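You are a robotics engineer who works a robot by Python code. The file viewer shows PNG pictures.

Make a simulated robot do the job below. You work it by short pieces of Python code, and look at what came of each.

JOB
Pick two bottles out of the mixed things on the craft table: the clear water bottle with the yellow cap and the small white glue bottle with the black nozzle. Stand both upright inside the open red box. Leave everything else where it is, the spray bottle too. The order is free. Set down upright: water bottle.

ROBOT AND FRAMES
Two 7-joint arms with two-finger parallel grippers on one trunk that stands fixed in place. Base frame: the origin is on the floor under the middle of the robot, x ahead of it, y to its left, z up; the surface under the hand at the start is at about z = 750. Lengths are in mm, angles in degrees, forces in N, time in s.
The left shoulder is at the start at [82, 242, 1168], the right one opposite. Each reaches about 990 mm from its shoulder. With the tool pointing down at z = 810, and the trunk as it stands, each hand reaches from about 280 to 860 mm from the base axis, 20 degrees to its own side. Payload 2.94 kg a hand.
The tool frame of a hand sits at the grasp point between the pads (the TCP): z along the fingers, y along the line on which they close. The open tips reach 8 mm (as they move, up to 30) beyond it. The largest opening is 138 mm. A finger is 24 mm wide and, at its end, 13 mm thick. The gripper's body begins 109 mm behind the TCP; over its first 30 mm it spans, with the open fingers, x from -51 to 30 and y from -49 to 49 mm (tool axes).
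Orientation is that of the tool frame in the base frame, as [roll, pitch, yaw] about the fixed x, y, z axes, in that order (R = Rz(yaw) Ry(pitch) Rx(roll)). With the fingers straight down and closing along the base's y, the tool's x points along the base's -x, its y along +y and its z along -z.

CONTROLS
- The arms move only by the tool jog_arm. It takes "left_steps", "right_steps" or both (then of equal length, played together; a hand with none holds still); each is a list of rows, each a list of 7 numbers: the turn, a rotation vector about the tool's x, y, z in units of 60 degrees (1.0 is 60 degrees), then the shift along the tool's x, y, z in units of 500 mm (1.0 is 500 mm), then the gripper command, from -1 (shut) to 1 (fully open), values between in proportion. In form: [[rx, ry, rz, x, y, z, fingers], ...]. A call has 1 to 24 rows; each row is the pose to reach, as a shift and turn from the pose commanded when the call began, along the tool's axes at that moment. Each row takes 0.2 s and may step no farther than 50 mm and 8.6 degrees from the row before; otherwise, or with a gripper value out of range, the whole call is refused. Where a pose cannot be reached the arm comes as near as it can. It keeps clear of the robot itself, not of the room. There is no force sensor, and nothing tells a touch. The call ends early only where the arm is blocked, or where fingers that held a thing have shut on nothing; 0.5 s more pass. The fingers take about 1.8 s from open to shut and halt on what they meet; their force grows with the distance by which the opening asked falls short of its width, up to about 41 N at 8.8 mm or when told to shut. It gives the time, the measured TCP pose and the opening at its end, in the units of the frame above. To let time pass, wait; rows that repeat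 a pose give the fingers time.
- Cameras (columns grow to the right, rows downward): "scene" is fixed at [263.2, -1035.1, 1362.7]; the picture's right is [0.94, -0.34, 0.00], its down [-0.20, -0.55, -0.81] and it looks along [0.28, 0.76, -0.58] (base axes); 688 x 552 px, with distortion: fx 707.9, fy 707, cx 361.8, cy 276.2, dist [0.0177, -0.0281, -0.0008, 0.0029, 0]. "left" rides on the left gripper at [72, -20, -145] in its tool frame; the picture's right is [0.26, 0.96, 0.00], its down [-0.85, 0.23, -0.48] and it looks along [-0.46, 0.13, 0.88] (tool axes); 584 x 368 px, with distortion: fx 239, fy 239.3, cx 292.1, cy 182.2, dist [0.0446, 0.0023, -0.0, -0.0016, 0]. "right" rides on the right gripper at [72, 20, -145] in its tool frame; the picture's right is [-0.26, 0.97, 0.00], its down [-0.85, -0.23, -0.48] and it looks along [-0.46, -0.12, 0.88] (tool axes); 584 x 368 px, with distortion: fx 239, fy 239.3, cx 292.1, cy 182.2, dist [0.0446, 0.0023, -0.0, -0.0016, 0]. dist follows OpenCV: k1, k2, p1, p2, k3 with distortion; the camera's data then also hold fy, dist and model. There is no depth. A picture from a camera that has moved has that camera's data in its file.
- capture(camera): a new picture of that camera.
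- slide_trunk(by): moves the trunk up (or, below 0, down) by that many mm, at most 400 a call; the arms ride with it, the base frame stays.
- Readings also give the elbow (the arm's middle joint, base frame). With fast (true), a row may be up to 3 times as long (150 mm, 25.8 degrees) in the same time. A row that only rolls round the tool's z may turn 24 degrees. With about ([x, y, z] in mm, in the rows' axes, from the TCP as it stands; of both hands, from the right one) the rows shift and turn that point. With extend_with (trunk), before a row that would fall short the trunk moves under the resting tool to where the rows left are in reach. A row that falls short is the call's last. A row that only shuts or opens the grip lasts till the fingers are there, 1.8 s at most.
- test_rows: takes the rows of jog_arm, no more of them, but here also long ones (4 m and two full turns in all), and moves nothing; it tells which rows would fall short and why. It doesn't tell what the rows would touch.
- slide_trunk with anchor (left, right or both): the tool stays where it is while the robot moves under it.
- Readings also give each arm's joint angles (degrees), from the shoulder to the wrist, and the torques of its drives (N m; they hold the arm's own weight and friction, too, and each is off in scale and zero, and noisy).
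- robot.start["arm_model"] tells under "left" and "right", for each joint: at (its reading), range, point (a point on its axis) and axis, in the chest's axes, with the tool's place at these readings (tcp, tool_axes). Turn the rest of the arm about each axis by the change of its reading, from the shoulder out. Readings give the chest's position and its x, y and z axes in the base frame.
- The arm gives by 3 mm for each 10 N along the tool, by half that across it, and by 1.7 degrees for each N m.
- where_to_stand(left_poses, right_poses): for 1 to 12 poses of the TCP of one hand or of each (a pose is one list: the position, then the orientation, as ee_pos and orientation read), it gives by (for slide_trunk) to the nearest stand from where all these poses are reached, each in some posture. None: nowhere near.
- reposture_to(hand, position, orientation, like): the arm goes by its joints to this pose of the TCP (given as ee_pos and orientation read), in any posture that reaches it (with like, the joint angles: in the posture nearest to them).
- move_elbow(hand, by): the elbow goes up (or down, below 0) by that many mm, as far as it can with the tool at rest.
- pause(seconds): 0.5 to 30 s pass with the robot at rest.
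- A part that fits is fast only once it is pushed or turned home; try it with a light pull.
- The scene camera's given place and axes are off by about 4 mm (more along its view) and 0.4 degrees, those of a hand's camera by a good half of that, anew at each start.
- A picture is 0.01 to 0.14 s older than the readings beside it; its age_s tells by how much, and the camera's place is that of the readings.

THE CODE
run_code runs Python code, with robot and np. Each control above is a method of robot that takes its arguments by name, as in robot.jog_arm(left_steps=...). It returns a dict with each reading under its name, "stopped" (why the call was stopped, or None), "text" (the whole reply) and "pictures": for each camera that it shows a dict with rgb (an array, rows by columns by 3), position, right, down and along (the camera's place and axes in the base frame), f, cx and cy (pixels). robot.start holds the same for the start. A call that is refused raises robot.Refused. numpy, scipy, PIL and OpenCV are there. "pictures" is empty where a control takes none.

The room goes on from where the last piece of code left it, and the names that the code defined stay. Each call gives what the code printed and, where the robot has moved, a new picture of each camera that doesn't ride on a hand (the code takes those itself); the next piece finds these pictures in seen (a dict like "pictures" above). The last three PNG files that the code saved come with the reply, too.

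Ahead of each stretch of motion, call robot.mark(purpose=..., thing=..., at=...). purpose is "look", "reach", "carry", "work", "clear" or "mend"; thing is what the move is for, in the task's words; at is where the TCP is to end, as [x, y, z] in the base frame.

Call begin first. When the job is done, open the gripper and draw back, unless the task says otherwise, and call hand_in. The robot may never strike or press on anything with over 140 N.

Request:
begin()

```text
The code runs in /workdir/runs/start0.
clock: 0.0
left_ee_pos: [510.3, -29.3, 1023.8]
left_orientation: [-180.0, 0.1, 180.0]
left_opening: 138.1
left_joint angles: [91.8, 33.7, -54.8, 110.6, 97.0, -106.2, 96.5]
left_joint torques: [28.84, 8.27, 11.46, 1.79, -2.07, 0.01, -0.04]
left_elbow: [451.2, 312.9, 1184.9]
right_ee_pos: [447.1, -467.2, 1039.1]
right_orientation: [-180.0, 0.0, -180.0]
right_opening: 138.1
right_joint angles: [34.8, 105.5, -13.0, 122.4, 111.3, -94.1, 37.9]
right_joint torques: [10.01, 16.11, 9.73, -3.09, -1.18, 0.06, 0.24]
right_elbow: [117.3, -605.8, 1260.4]
trunk travel left (down, up): [-321.0, 413.0]
chest position: [38.0, -0.3, 1150.4]
chest axes: [[0.9944, -0.0002, -0.1052], [0.0002, 1.0, 0.0003], [0.1052, -0.0004, 0.9944]]
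at 0 s; pictures: scene
```

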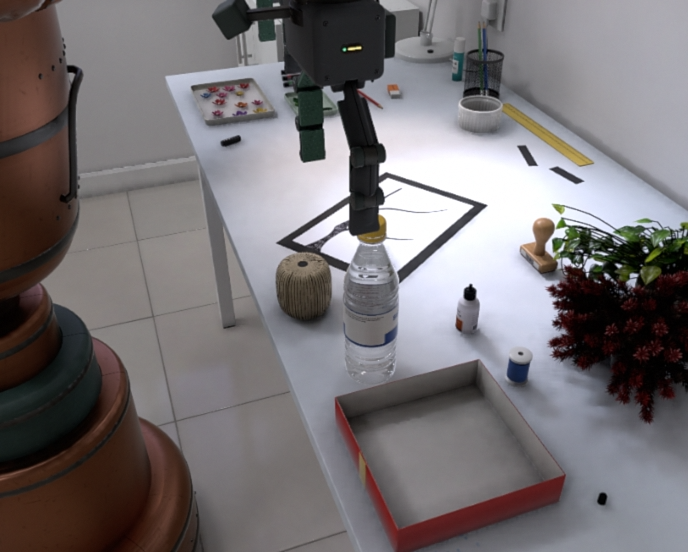

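```python
from PIL import Image
import cv2
print(robot.start.keys())
print(robot.start['arm_model'])
P={}
for c in ['scene','left','right']:
    r=robot.capture(camera=c)
    p=r['pictures'][c]; P[c]=p
    print(c,{k:v for k,v in p.items() if k!='rgb'})
    im=Image.fromarray(p['rgb']); im=im.resize((im.width*2,im.height*2),Image.LANCZOS); im.save(c+'0.png')
```

```text
dict_keys(['stopped', 'text', 'clock', 'left_ee_pos', 'left_orientation', 'left_opening', 'left_joint angles', 'left_joint torques', 'left_elbow', 'right_ee_pos', 'right_orientation', 'right_opening', 'right_joint angles', 'right_joint torques', 'right_elbow', 'trunk travel left (down, up)', 'chest position', 'chest axes', 'pictures', 'arm_model'])
{'left': {'at': [91.84, 33.7, -54.81, 110.63, 97.03, -106.16, 96.55], 'range': [[-66.0, 170.0], [-23.0, 147.0], [-147.0, 147.0], [2.0, 144.0], [-164.0, 164.0], [-115.0, 115.0], [-172.0, 172.0]], 'point': [[19.6, 175.3, 0.1], [41.5, 242.6, 21.6], [149.1, 272.1, 34.3], [407.0, 311.7, 74.4], [422.6, 203.6, 110.8], [454.9, -28.1, 180.0], [460.7, -28.1, 125.3]], 'axis': [[0.0001, -0.9554, -0.2952], [-0.0324, -0.2951, 0.9549], [-0.9582, -0.2624, -0.1136], [0.1902, -0.2883, -0.9385], [0.1377, 0.9543, -0.2652], [-0.988, 0.1135, -0.1047], [-0.1054, 0.0, 0.9944]], 'slides': [False, False, False, False, False, False, False], 'tcp': [482.0, -28.1, -75.6], 'tool_axes': [[-0.9944, -0.0006, -0.1054], [-0.0006, 1.0, -0.0001], [0.1054, 0.0, -0.9944]]}, 'right': {'at': [34.83, 105.51, -12.98, 122.4, 111.34, -94.07, 37.92], 'range': [[-66.0, 170.0], [-23.0, 147.0], [-147.0, 147.0], [2.0, 144.0], [-164.0, 164.0], [-115.0, 115.0], [-172.0, 172.0]], 'point': [[19.6, -174.6, 0.2], [32.1, -247.3, 3.9], [34.0, -355.4, 34.6], [67.7, -603.8, 117.2], [169.6, -559.7, 147.4], [391.7, -467.1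, 187.6], [397.5, -467.2, 132.9]], 'axis': [[-0.0001, -0.9552, 0.2958], [-0.8207, -0.1689, -0.5458], [0.0167, -0.962, 0.2727], [-0.3722, 0.2472, 0.8947], [0.7746, 0.6137, 0.1527], [0.6117, -0.7884, 0.0656], [0.1052, -0.0011, -0.9945]], 'slides': [False, False, False, False, False, False, False], 'tcp': [418.7, -467.4, -68.0], 'tool_axes': [[-0.9945, -0.0008, -0.1052], [-0.0007, 1.0, -0.0012], [0.1052, -0.0011, -0.9945]]}}
scene {'position': array([  263.2, -1035.1,  1362.7]), 'right': array([ 0.9402, -0.3407,  0.    ]), 'down': array([-0.1991, -0.5495, -0.8114]), 'along': array([ 0.2764,  0.7629, -0.5845]), 'f': 707.9, 'cx': 361.8, 'cy': 276.2, 'fy': 707.0, 'dist': array([ 0.0177, -0.0281, -0.0008,  0.0029,  0.    ]), 'model': 'radial', 'age_s': 0.082}
left {'position': array([ 438.7,  -48.4, 1169.6]), 'right': array([-2.621e-01,  9.651e-01,  7.000e-04]), 'down': array([0.8493, 0.2303, 0.4751]), 'along': array([ 0.4583,  0.1252, -0.8799]), 'f': 239.0, 'cx': 292.1, 'cy': 182.2, 'fy': 239.3, 'dist': array([ 0.0446,  0.0023, -0.    , -0.0016,  0.    ]), 'model': 'radial', 'age_s': 0.095}
right {'position': array([ 374.8, -449.8, 1184. ]), 'right': array([ 0.2609,  0.9653, -0.0013]), 'down': array([ 0.8494, -0.2289,  0.4755]), 'along': array([ 0.4587, -0.1252, -0.8797]), 'f': 239.0, 'cx': 292.1, 'cy': 182.2, 'fy': 239.3, 'dist': array([ 0.0446,  0.0023, -0.    , -0.0016,  0.    ]), 'model': 'radial', 'age_s': 0.105}
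at 0 s; pictures: scene0.png, left0.png, right0.png
```

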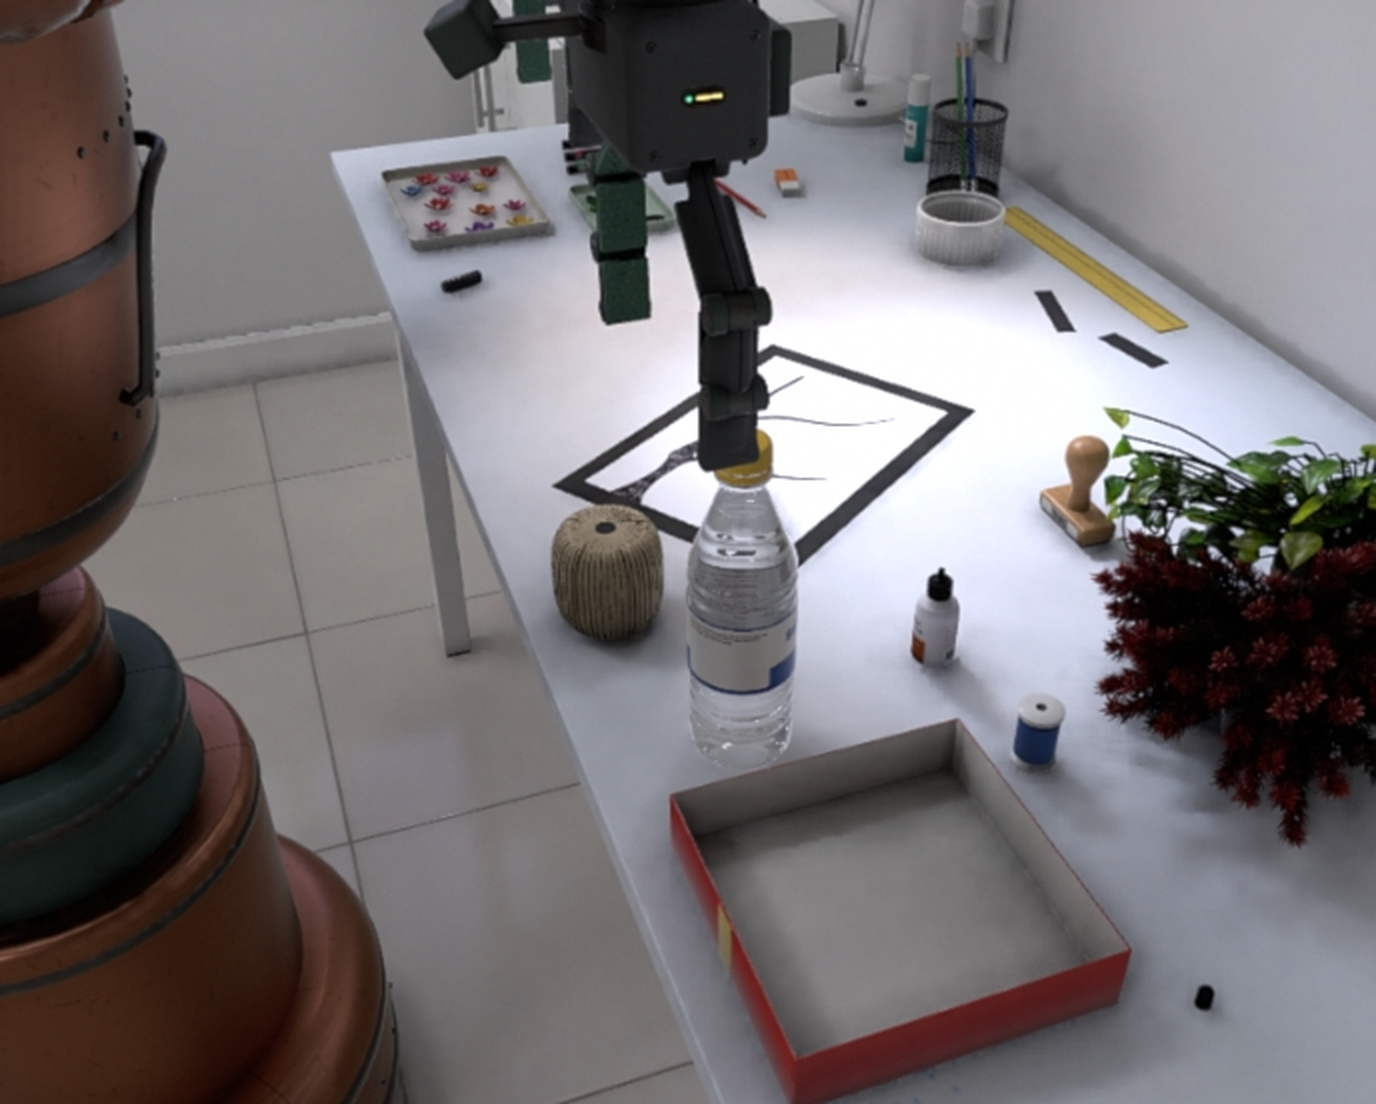

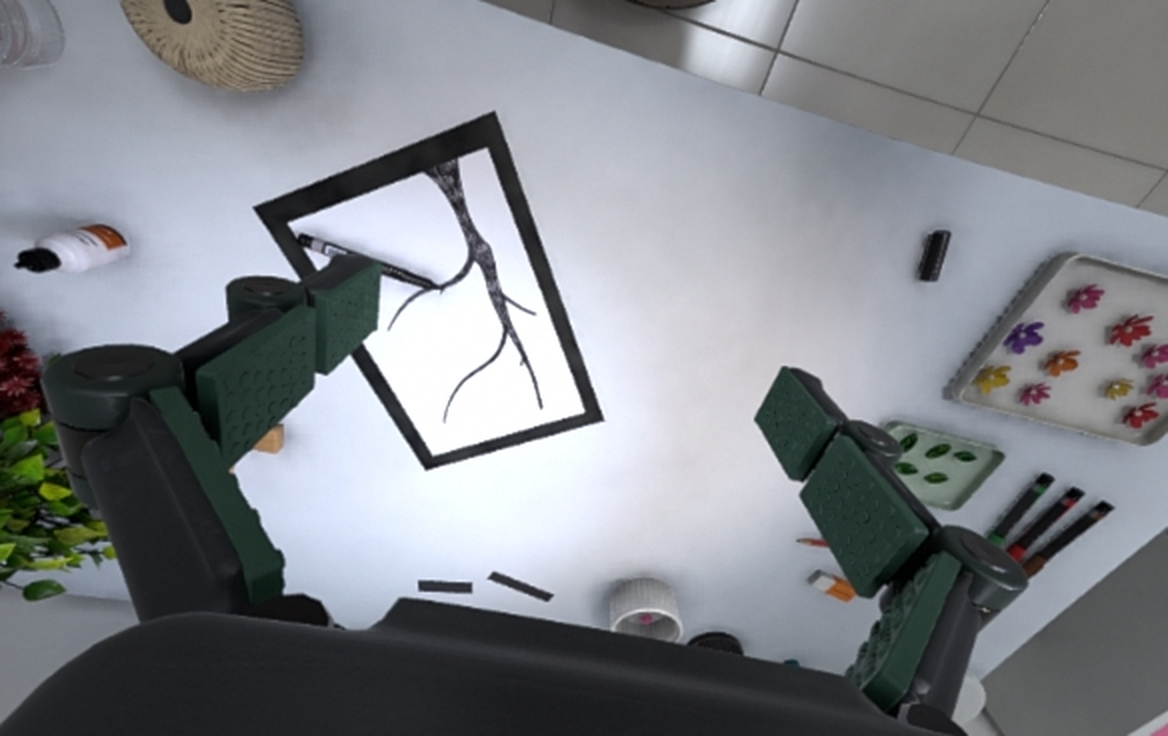

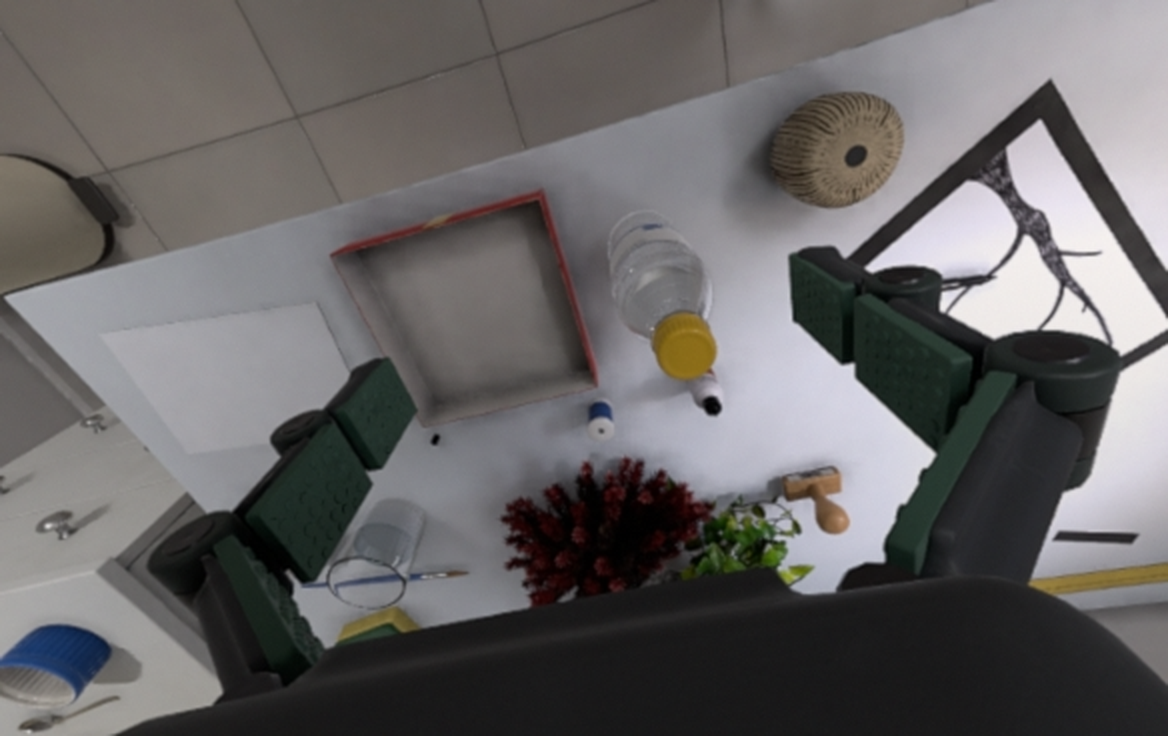

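```python
from PIL import ImageDraw
def crop(p,x0,y0,x1,y1,s,name,grid=10):
    im=Image.fromarray(p['rgb']).crop((x0,y0,x1,y1)).resize(((x1-x0)*s,(y1-y0)*s),Image.BICUBIC)
    d=ImageDraw.Draw(im)
    for x in range((x0//grid+1)*grid,x1,grid):
        X=(x-x0+.5)*s; d.line([(X,0),(X,6)],fill=(0,255,0)); d.text((X+1,6),str(x),fill=(0,255,0))
    for y in range((y0//grid+1)*grid,y1,grid):
        Y=(y-y0+.5)*s; d.line([(0,Y),(6,Y)],fill=(0,255,0)); d.text((8,Y-5),str(y),fill=(0,255,0))
    im.save(name); return im
def K(p): return np.array([[p['f'],0,p['cx']],[0,p['fy'],p['cy']],[0,0,1.]])
def ray(p,u,v):
    x,y=cv2.undistortPoints(np.array([[[u,v]]],float),K(p),np.array(p['dist']))[0,0]
    d=x*p['right']+y*p['down']+p['along']; return np.array(p['position']),d/np.linalg.norm(d)
def onz(p,u,v,z):
    o,d=ray(p,u,v); return o+d*(z-o[2])/d[2]
def proj(p,X):
    X=np.atleast_2d(np.array(X,float))-p['position']
    C=np.stack([X@p['right'],X@p['down'],X@p['along']],1)
    return cv2.projectPoints(C,np.zeros(3),np.zeros(3),K(p),np.array(p['dist']))[0][:,0]
def tri(*obs):
    A=np.zeros((3,3));b=np.zeros(3);rs=[]
    for p,u,v in obs:
        o,d=ray(p,u,v);M=np.eye(3)-np.outer(d,d);A+=M;b+=M@o;rs.append((o,M))
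    X=np.linalg.solve(A,b);return X,[round(float(np.linalg.norm(M@(X-o))),1) for o,M in rs]
crop(P['scene'],320,200,560,400,5,'a.png')
crop(P['right'],280,90,390,220,8,'b.png')
crop(P['scene'],320,340,580,552,5,'c.png')
```

```text
at 0 s; pictures: a.png, b.png, c.png
```

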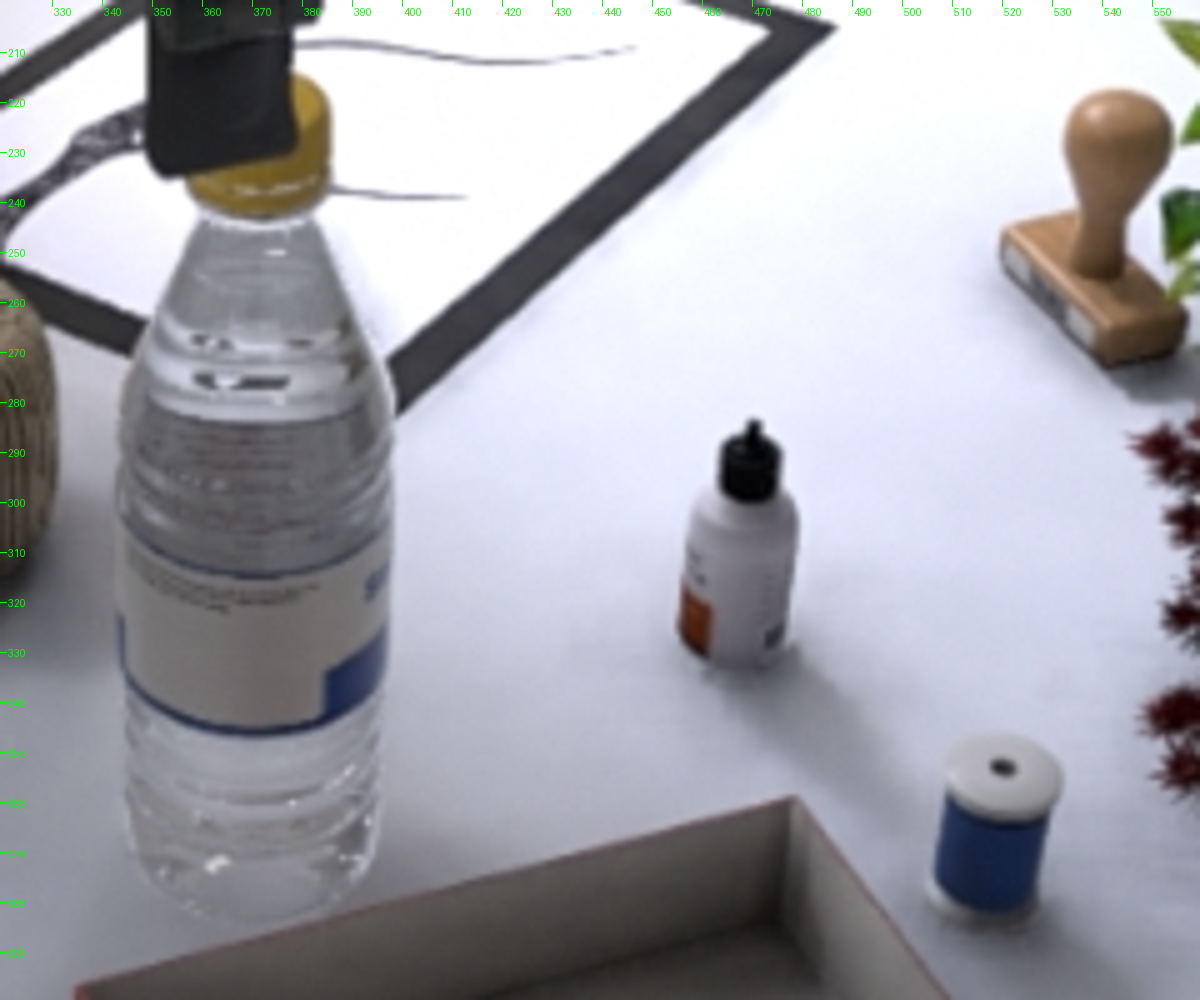

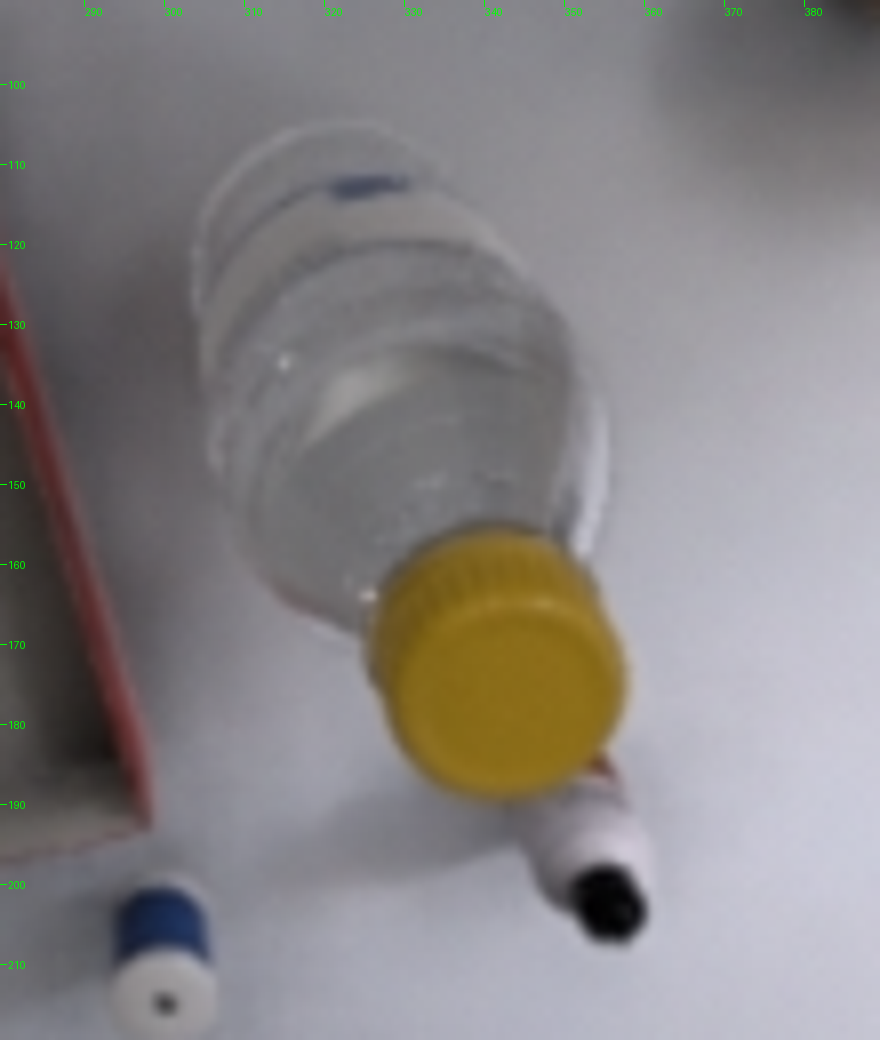

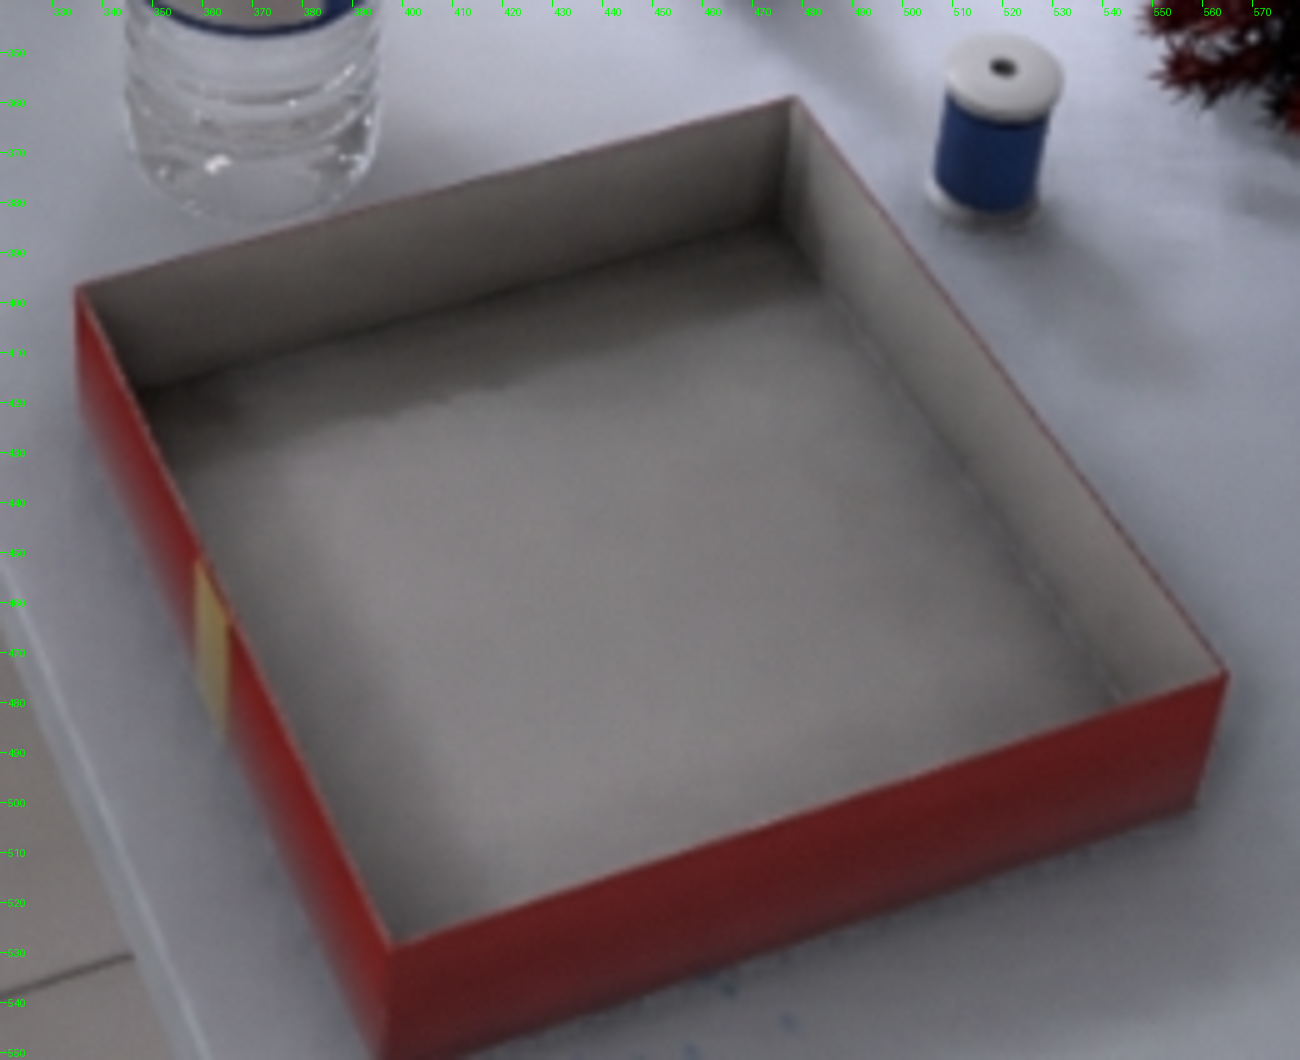

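```python
S,L,Rr=P['scene'],P['left'],P['right']
print('box near-left',tri((S,334.8,397),(Rr,270.8,95.3)))
print('box far-left',tri((S,478.5,358.6),(Rr,298.2,192.8)))
print('box near-right',tri((S,397.5,529),(Rr,165.3,127.3)))
print('box far-right',tri((S,565,474),(Rr,211.5,213.5)))
print('spool top',tri((S,520.2,352.8),(Rr,300.2,214.9)))
print('glue tip',tri((S,470.3,283.5),(Rr,356.8,205.5),(L,7.5,131.5)))
print('cap top',tri((S,371.3,221),(Rr,343,177)))
print('twine top',tri((S,302.5,263.5),(Rr,427.5,77.5),(L,88,4.5)))
print('paper corner',tri((S,276.5,242.5),(Rr,525,39.5),(L,247.3,55.3)))
print('paper corner2',tri((S,487,205),(L,213.5,234.7)))
print('paper corner3',tri((S,386.3,172.3),(L,302.3,210)))
print('small black',tri((S,602,498.5),(Rr,217.3,219.8)))
print('box bottom corner',onz(S,558.3,501,750), onz(S,476,385,752))
print('bottle base front',onz(S,370,384,750),onz(Rr,320,104.5,750))
print('glue base front',onz(S,466,334,750))
crop(P['left'],0,0,160,160,6,'a.png')
crop(P['right'],150,80,320,230,6,'b.png')
```

```text
box near-left (array([ 424.35560187, -497.63218248,  792.84870744]), [1.5, 1.5])
box far-left (array([ 602.27926528, -499.74585075,  796.97768782]), [0.7, 0.7])
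box near-right (array([ 426.85039129, -677.79579483,  794.36034197]), [0.3, 0.3])
box far-right (array([ 604.51836157, -677.11847929,  795.69025884]), [0.8, 0.8])
spool top (array([ 652.42194164, -508.49203557,  797.92161024]), [0.9, 0.9])
glue tip (array([ 640.76283445, -399.46855707,  826.36127101]), [1.4, 3.3, 2.5])
cap top (array([ 493.96603194, -429.24365747,  968.86966592]), [0.6, 0.6])
twine top (array([ 455.61102416, -279.75247887,  824.46491801]), [2.7, 1.6, 3.8])
paper corner (array([ 458.0032368 , -111.98259281,  754.31549906]), [3.0, 1.7, 3.8])
paper corner2 (array([ 821.63269959, -121.94089902,  758.26232212]), [2.1, 2.1])
paper corner3 (array([706.20448141,  47.4423726 , 758.9246143 ]), [3.5, 3.5])
small black (array([ 644.58482744, -693.07533539,  759.41022386]), [0.6, 0.6])
box bottom corner [ 607.42455693 -675.08507204  750.        ] [ 605.15215064 -498.11091741  752.        ]
bottle base front [ 485.42931957 -450.95463373  750.        ] [ 464.92218865 -424.15254961  750.        ]
glue base front [ 638.18652334 -406.22325539  750.        ]
at 0 s; pictures: a.png, b.png
```

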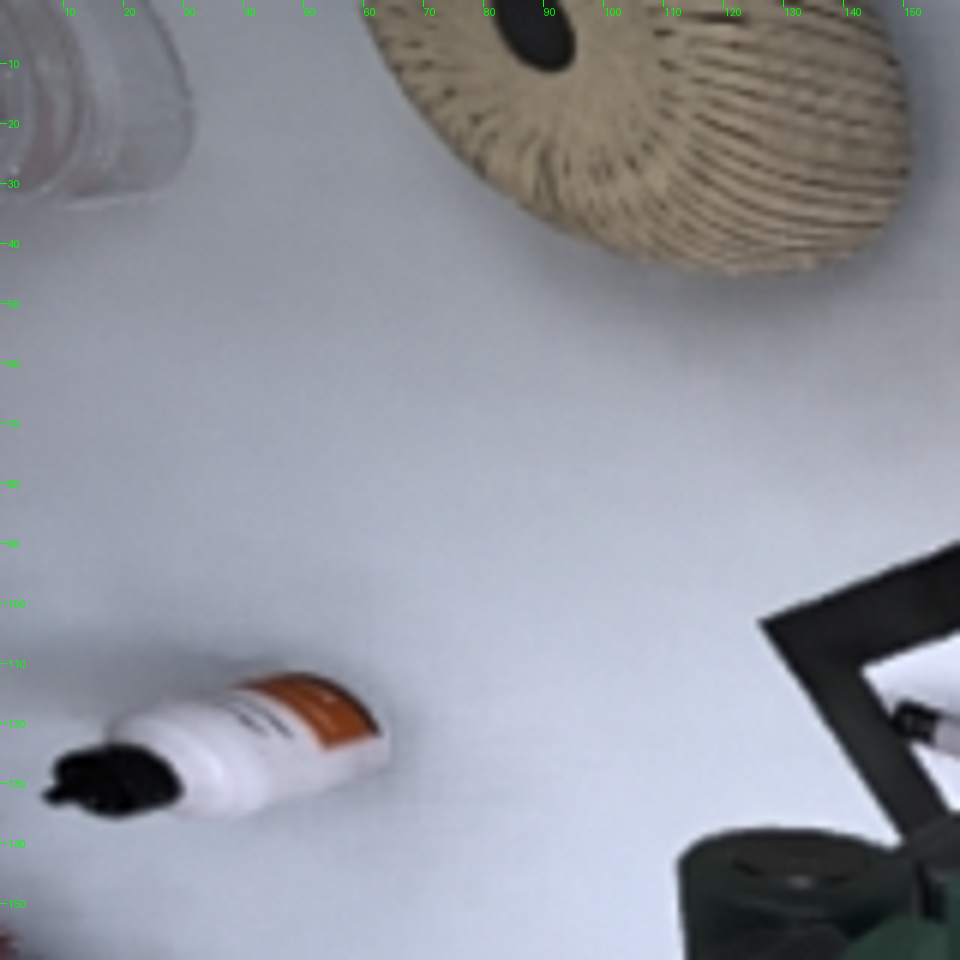

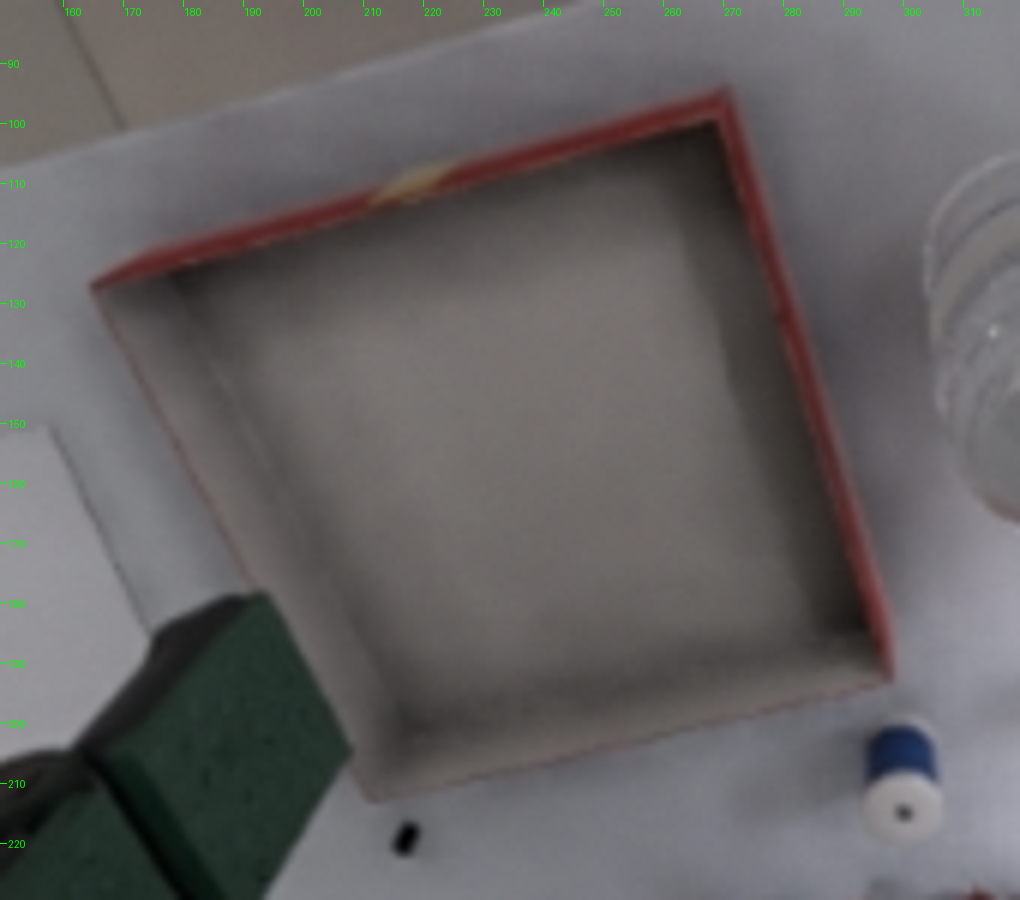

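```python
from scipy.spatial.transform import Rotation as Rot
print('red leaf',tri((S,546,288),(Rr,356,253)))
print('red leaf2',tri((S,549,343),(Rr,314,229)))
print('stamp top',tri((S,543.5,227),(Rr,416.5,260)))
def rings(p,c,prof,box,s,name):
    im=crop(p,*box,s,name); d=ImageDraw.Draw(im)
    for z,r in prof:
        t=np.linspace(0,2*np.pi,50); X=np.stack([c[0]+r*np.cos(t),c[1]+r*np.sin(t),0*t+z],1)
        uv=(proj(p,X)-box[:2]+.5)*s; d.line([tuple(a) for a in uv],fill=(255,0,255))
    im.save(name); return im
wp=[(969,14.5),(955,15),(949,15),(945,12.5),(900,29),(885,32),(800,32),(770,32),(755,26)]
gp=[(826,2),(817,8),(806,8),(797,14.5),(755,14.5)]
a=rings(S,(494,-429),wp,(330,200,410,400),5,'a.png'); b=rings(S,(640.5,-399.5),gp,(440,260,500,360),10,'b.png')
im=Image.new('RGB',(1000,1000)); im.paste(a,(0,0)); im.paste(b,(400,0)); im.save('a.png')
rings(Rr,(494,-429),wp,(280,90,390,220),7,'b.png')
cmd_p=np.array(robot.start['right_ee_pos'],float); cmd_R=Rot.from_euler('xyz',robot.start['right_orientation'],degrees=True); cmd_g=138.
DOWN=Rot.from_euler('xyz',[180,0,180],degrees=True)
def row(p,R,g):
    return list((cmd_R.inv()*R).as_rotvec(degrees=True)/60)+list(cmd_R.inv().apply(np.array(p,float)-cmd_p)/500)+[float(np.clip(g/69-1,-1,1))]
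pts=[(494,-429,1010),(494,-429,975),(494,-429,1045),(475,-627,1045),(475,-627,977),(475,-627,1030),(641,-399,900),(641,-399,800),(641,-399,880),(560,-548,880),(560,-548,800),(560,-548,1030)]
print(robot.test_rows(right_steps=[row(p,DOWN,70) for p in pts])['text'])
```

```text
red leaf (array([ 746.70865491, -419.71675018,  817.33460657]), [9.3, 9.3])
red leaf2 (array([ 705.21288574, -491.2696959 ,  783.75838435]), [0.5, 0.5])
stamp top (array([ 808.97440918, -300.68312845,  818.93013175]), [0.4, 0.4])
every row is in reach
at 0 s; pictures: scene, a.png, b.png
```

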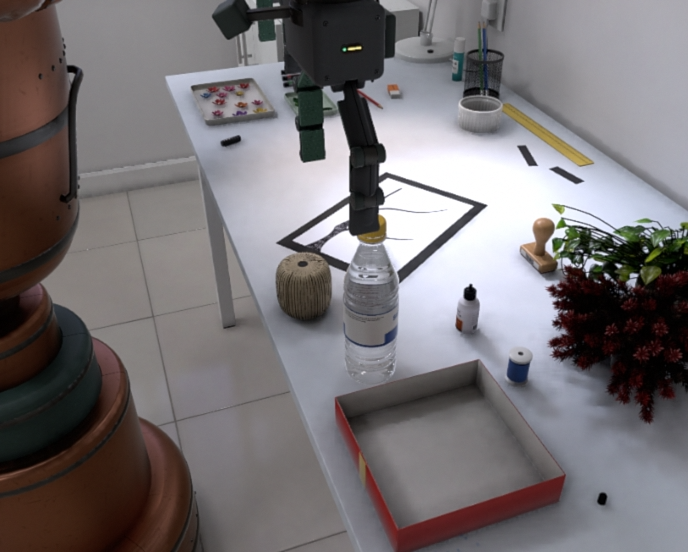

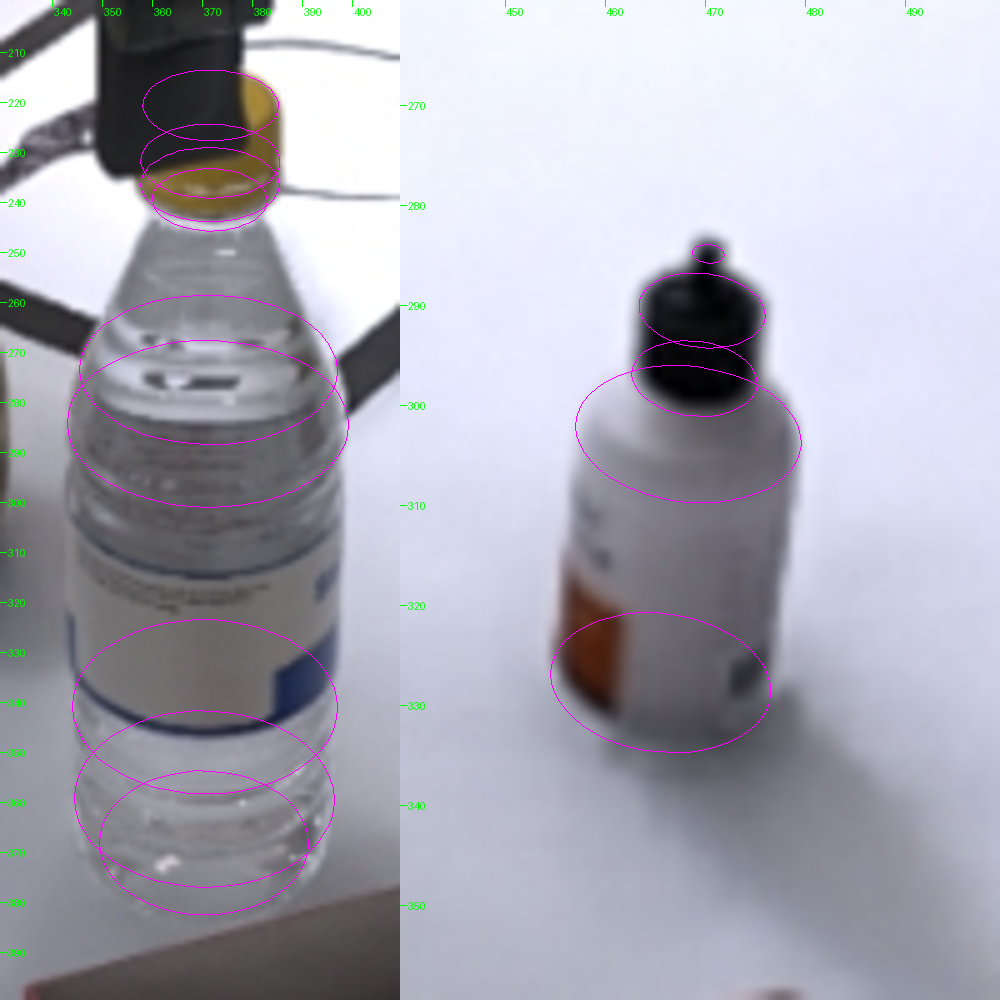

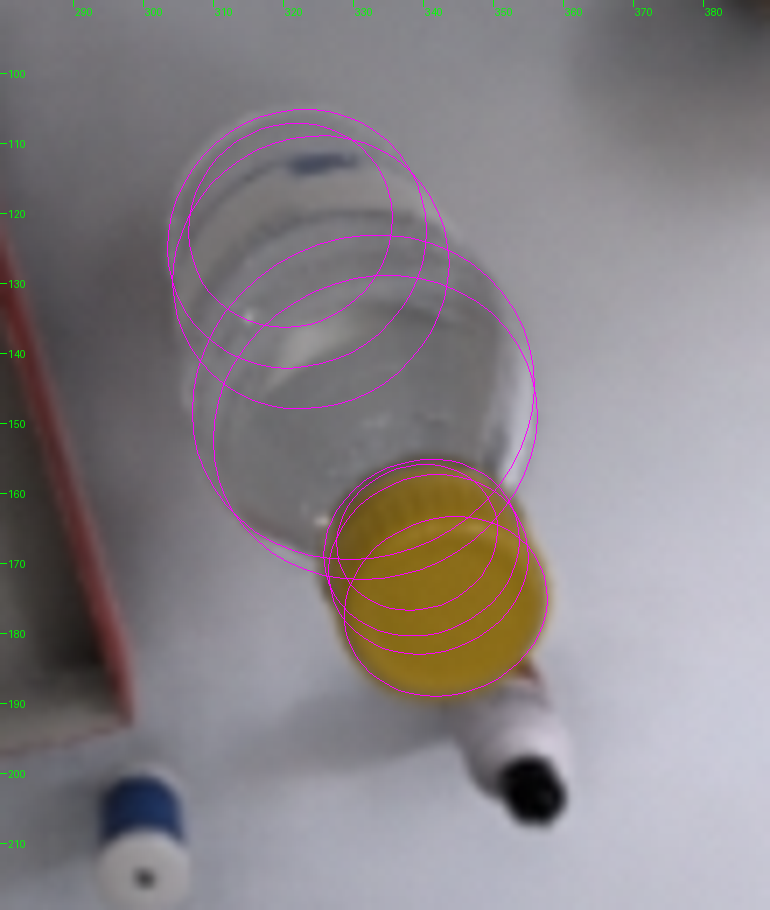

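```python
def path(pts,blend):
    pts=[np.array(p,float) for p in pts]; out=[pts[0]]
    for i in range(1,len(pts)-1):
        a,b,c=pts[i-1:i+2]; la,lc=np.linalg.norm(a-b),np.linalg.norm(c-b)
        ra=min(blend,la*(.9 if i==1 else .5)); rc=min(blend,lc*(.9 if i==len(pts)-2 else .5))
        s,e=b+(a-b)/la*ra,b+(c-b)/lc*rc
        out+=[(1-t)**2*s+2*t*(1-t)*b+t*t*e for t in np.linspace(0,1,20)]
    out.append(pts[-1]); out=np.array(out)
    return out,np.r_[0,np.cumsum(np.linalg.norm(np.diff(out,axis=0),axis=1))]
def show(r):
    print(r['stopped'],r['clock'],r['right_ee_pos'],r['right_orientation'],r['right_opening'],'\n q',r['right_joint angles'],'\n tau',r['right_joint torques'],'elbow',r['right_elbow'])
def move(pts,n,g=None,R=None,blend=30,gfrac=.6):
    global cmd_p,cmd_R,cmd_g
    R=DOWN if R is None else R; g=cmd_g if g is None else g
    c,s=path([cmd_p]+list(pts),blend); rows=[]; rv=(cmd_R.inv()*R).as_rotvec()
    for i in range(1,n+1):
        t=i/n; u=t*t*(3-2*t)
        p=[np.interp(u*s[-1],s,c[:,k]) for k in range(3)]
        rows.append(row(p,cmd_R*Rot.from_rotvec(rv*u),g))
    r=robot.jog_arm(right_steps=rows); show(r)
    cmd_p,cmd_R,cmd_g=np.array(pts[-1],float),R,g
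    if r['stopped']: print(r['text'])
    return r
def grip(g):
    global cmd_g
    r=robot.jog_arm(right_steps=[row(cmd_p,cmd_R,g)]); cmd_g=g; show(r); return r
def snap(c,name=None):
    p=robot.capture(camera=c)['pictures'][c]
    if name: im=Image.fromarray(p['rgb']); im.resize((im.width*2,im.height*2),Image.LANCZOS).save(name)
    return p
robot.mark(purpose='reach',thing='clear water bottle with the yellow cap',at=[494,-429,975])
r=move([(494,-429,1008)],6,g=64)
R1=snap('right','r.png'); S1=snap('scene')
rings(R1,(494,-429),wp,(200,80,400,260),5,'b.png')
crop(S1,310,130,430,270,7,'a.png')
```

```text
None 1.7 [494.0, -430.8, 1007.8] [179.9, -0.2, 179.9] 63.8 
 q [46.9, 89.2, -22.0, 120.4, 101.5, -102.6, 45.6] 
 tau [13.53, 15.23, 9.71, -0.88, -1.18, 0.06, 0.14] elbow [189.0, -604.2, 1183.9]
at 2 s; pictures: scene, r.png, b.png, a.png
```

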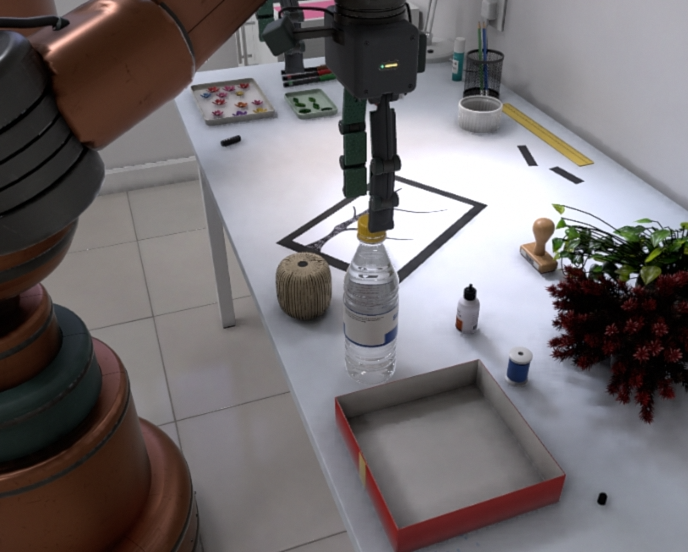

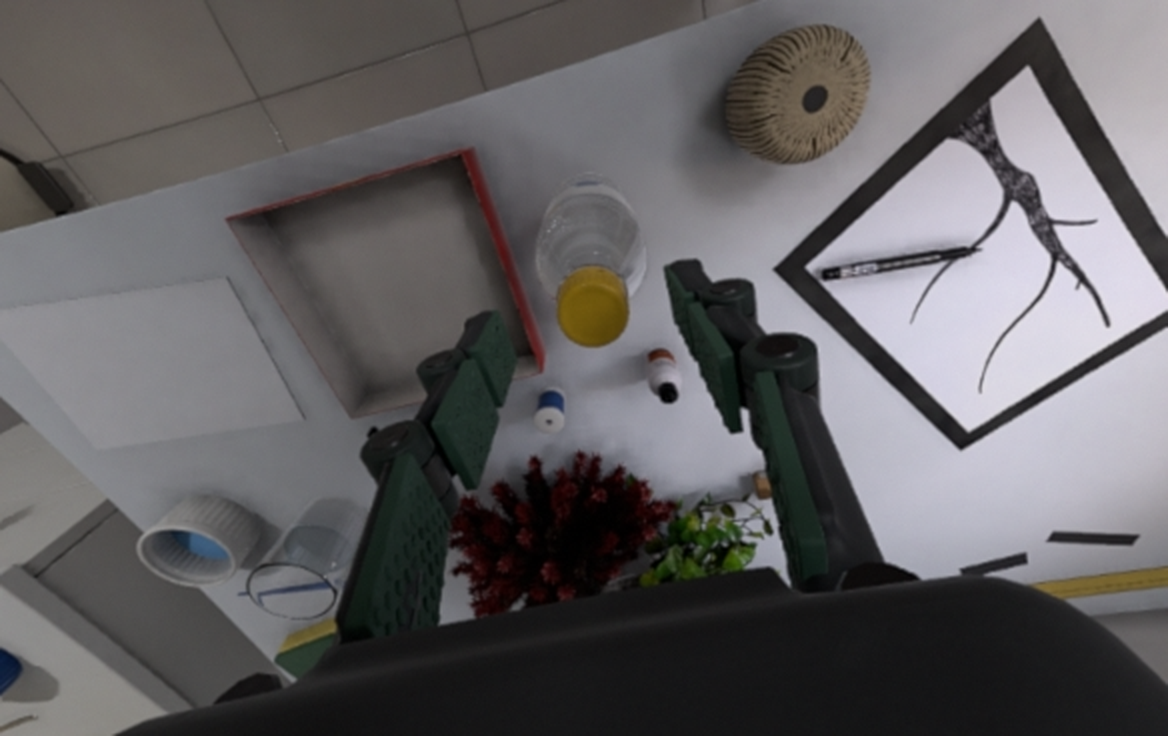

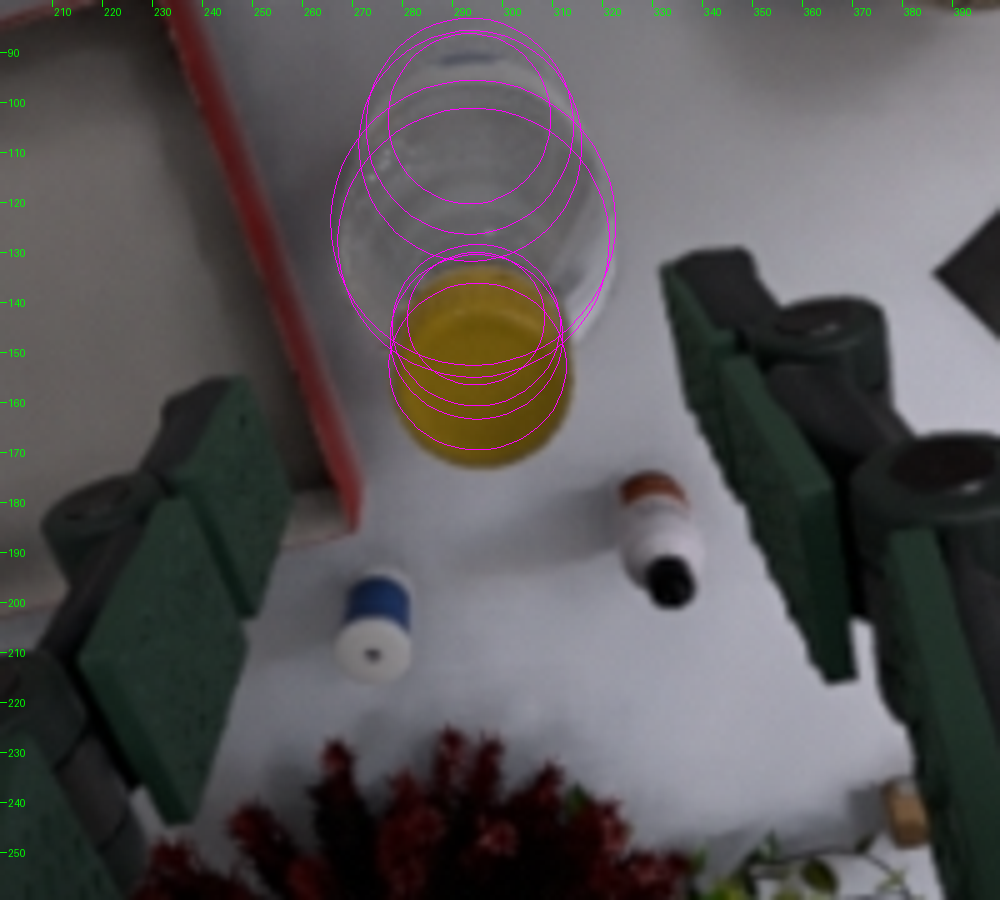

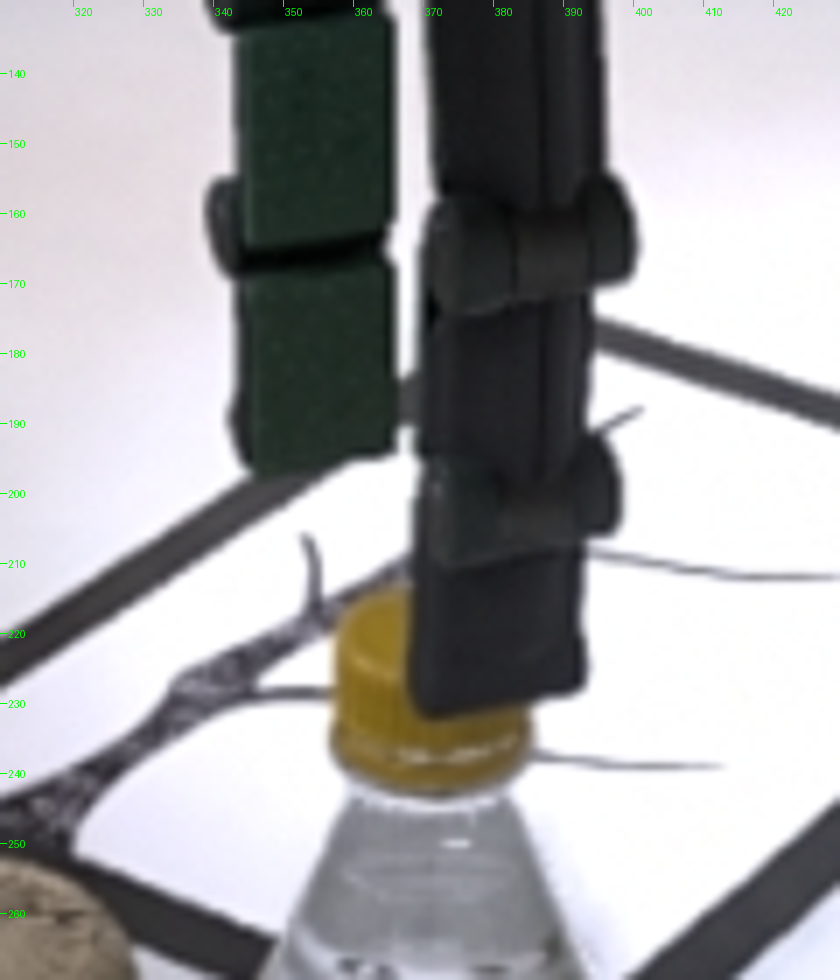

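```python
print('tip +y near',tri((S1,345.7,197.7),(R1,332,133)))
print('cap',tri((S1,371.3,221),(R1,296,157)))
for uv in [(332,133),(248,155),(258,179)]: print(onz(R1,*uv,981))
for uv in [(345.7,197.7),(366,194)]: print(onz(S1,*uv,981))
print('glue',tri((S1,469.7,290.5),(R1,333.8,196.8)),'spool',tri((S,520.2,352.8),(R1,274.2,210.3)))
print('box',tri((S,334.8,397),(R1,235,74)),tri((S,478.5,358.6),(R1,270.5,186)),tri((S,397.5,529),(R1,112.5,109)),tri((S,565,474),(R1,176,208.5)))
print(R1['position'],R1['along'])
```

```text
tip +y near (array([ 477.76004373, -397.7714898 ,  984.29717653]), [2.2, 2.2])
cap (array([ 495.37856778, -428.79590592,  968.87716385]), [1.8, 1.8])
[ 481.21506982 -397.72616067  981.        ]
[ 481.20608848 -462.96419322  981.        ]
[ 502.80460658 -462.42554625  981.        ]
[ 477.10584716 -393.08028384  981.        ]
[ 500.74346091 -392.91945146  981.        ]
glue (array([ 640.53959362, -400.75698011,  818.62734746]), [1.0, 1.0]) spool (array([ 653.84955123, -508.27607065,  798.56853653]), [0.6, 0.6])
box (array([ 428.1416981 , -494.47106042,  789.25163971]), [1.3, 1.3]) (array([ 604.21744196, -499.58094539,  797.67677766]), [1.4, 1.4]) (array([ 428.04769484, -677.73145897,  794.14300791]), [0.8, 0.8]) (array([ 606.30479842, -676.21185125,  794.74594189]), [0.3, 0.3])
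[ 423.7 -412.5 1152.3] [ 0.4583 -0.1241 -0.8801]
at 2 s; pictures: none, as the robot has not moved
```

```python
robot.mark(purpose='reach',thing='clear water bottle with the yellow cap',at=[497.5,-428.7,975])
r=move([(497.5,-428.7,975)],5,g=50)
r=grip(0); r_grip=r
R2=snap('right'); S2=snap('scene')
crop(R2,200,80,400,260,5,'b.png')
crop(S2,310,170,430,400,5,'a.png')
```

```text
None 3.1 [497.9, -429.2, 974.3] [179.9, -0.2, 179.9] 49.9 
 q [44.1, 88.0, -23.6, 121.1, 98.0, -99.7, 45.4] 
 tau [12.73, 14.59, 10.2, -0.71, -1.23, 0.16, 0.16] elbow [190.0, -605.2, 1172.4]
None 4.3 [498.5, -428.1, 973.6] [180.0, -0.1, 179.9] 30.3 
 q [44.0, 88.0, -23.6, 121.3, 97.8, -99.5, 45.5] 
 tau [12.78, 14.65, 9.59, -0.42, -0.93, -0.1, 0.24] elbow [189.6, -603.2, 1171.4]
at 4 s; pictures: scene, b.png, a.png
```

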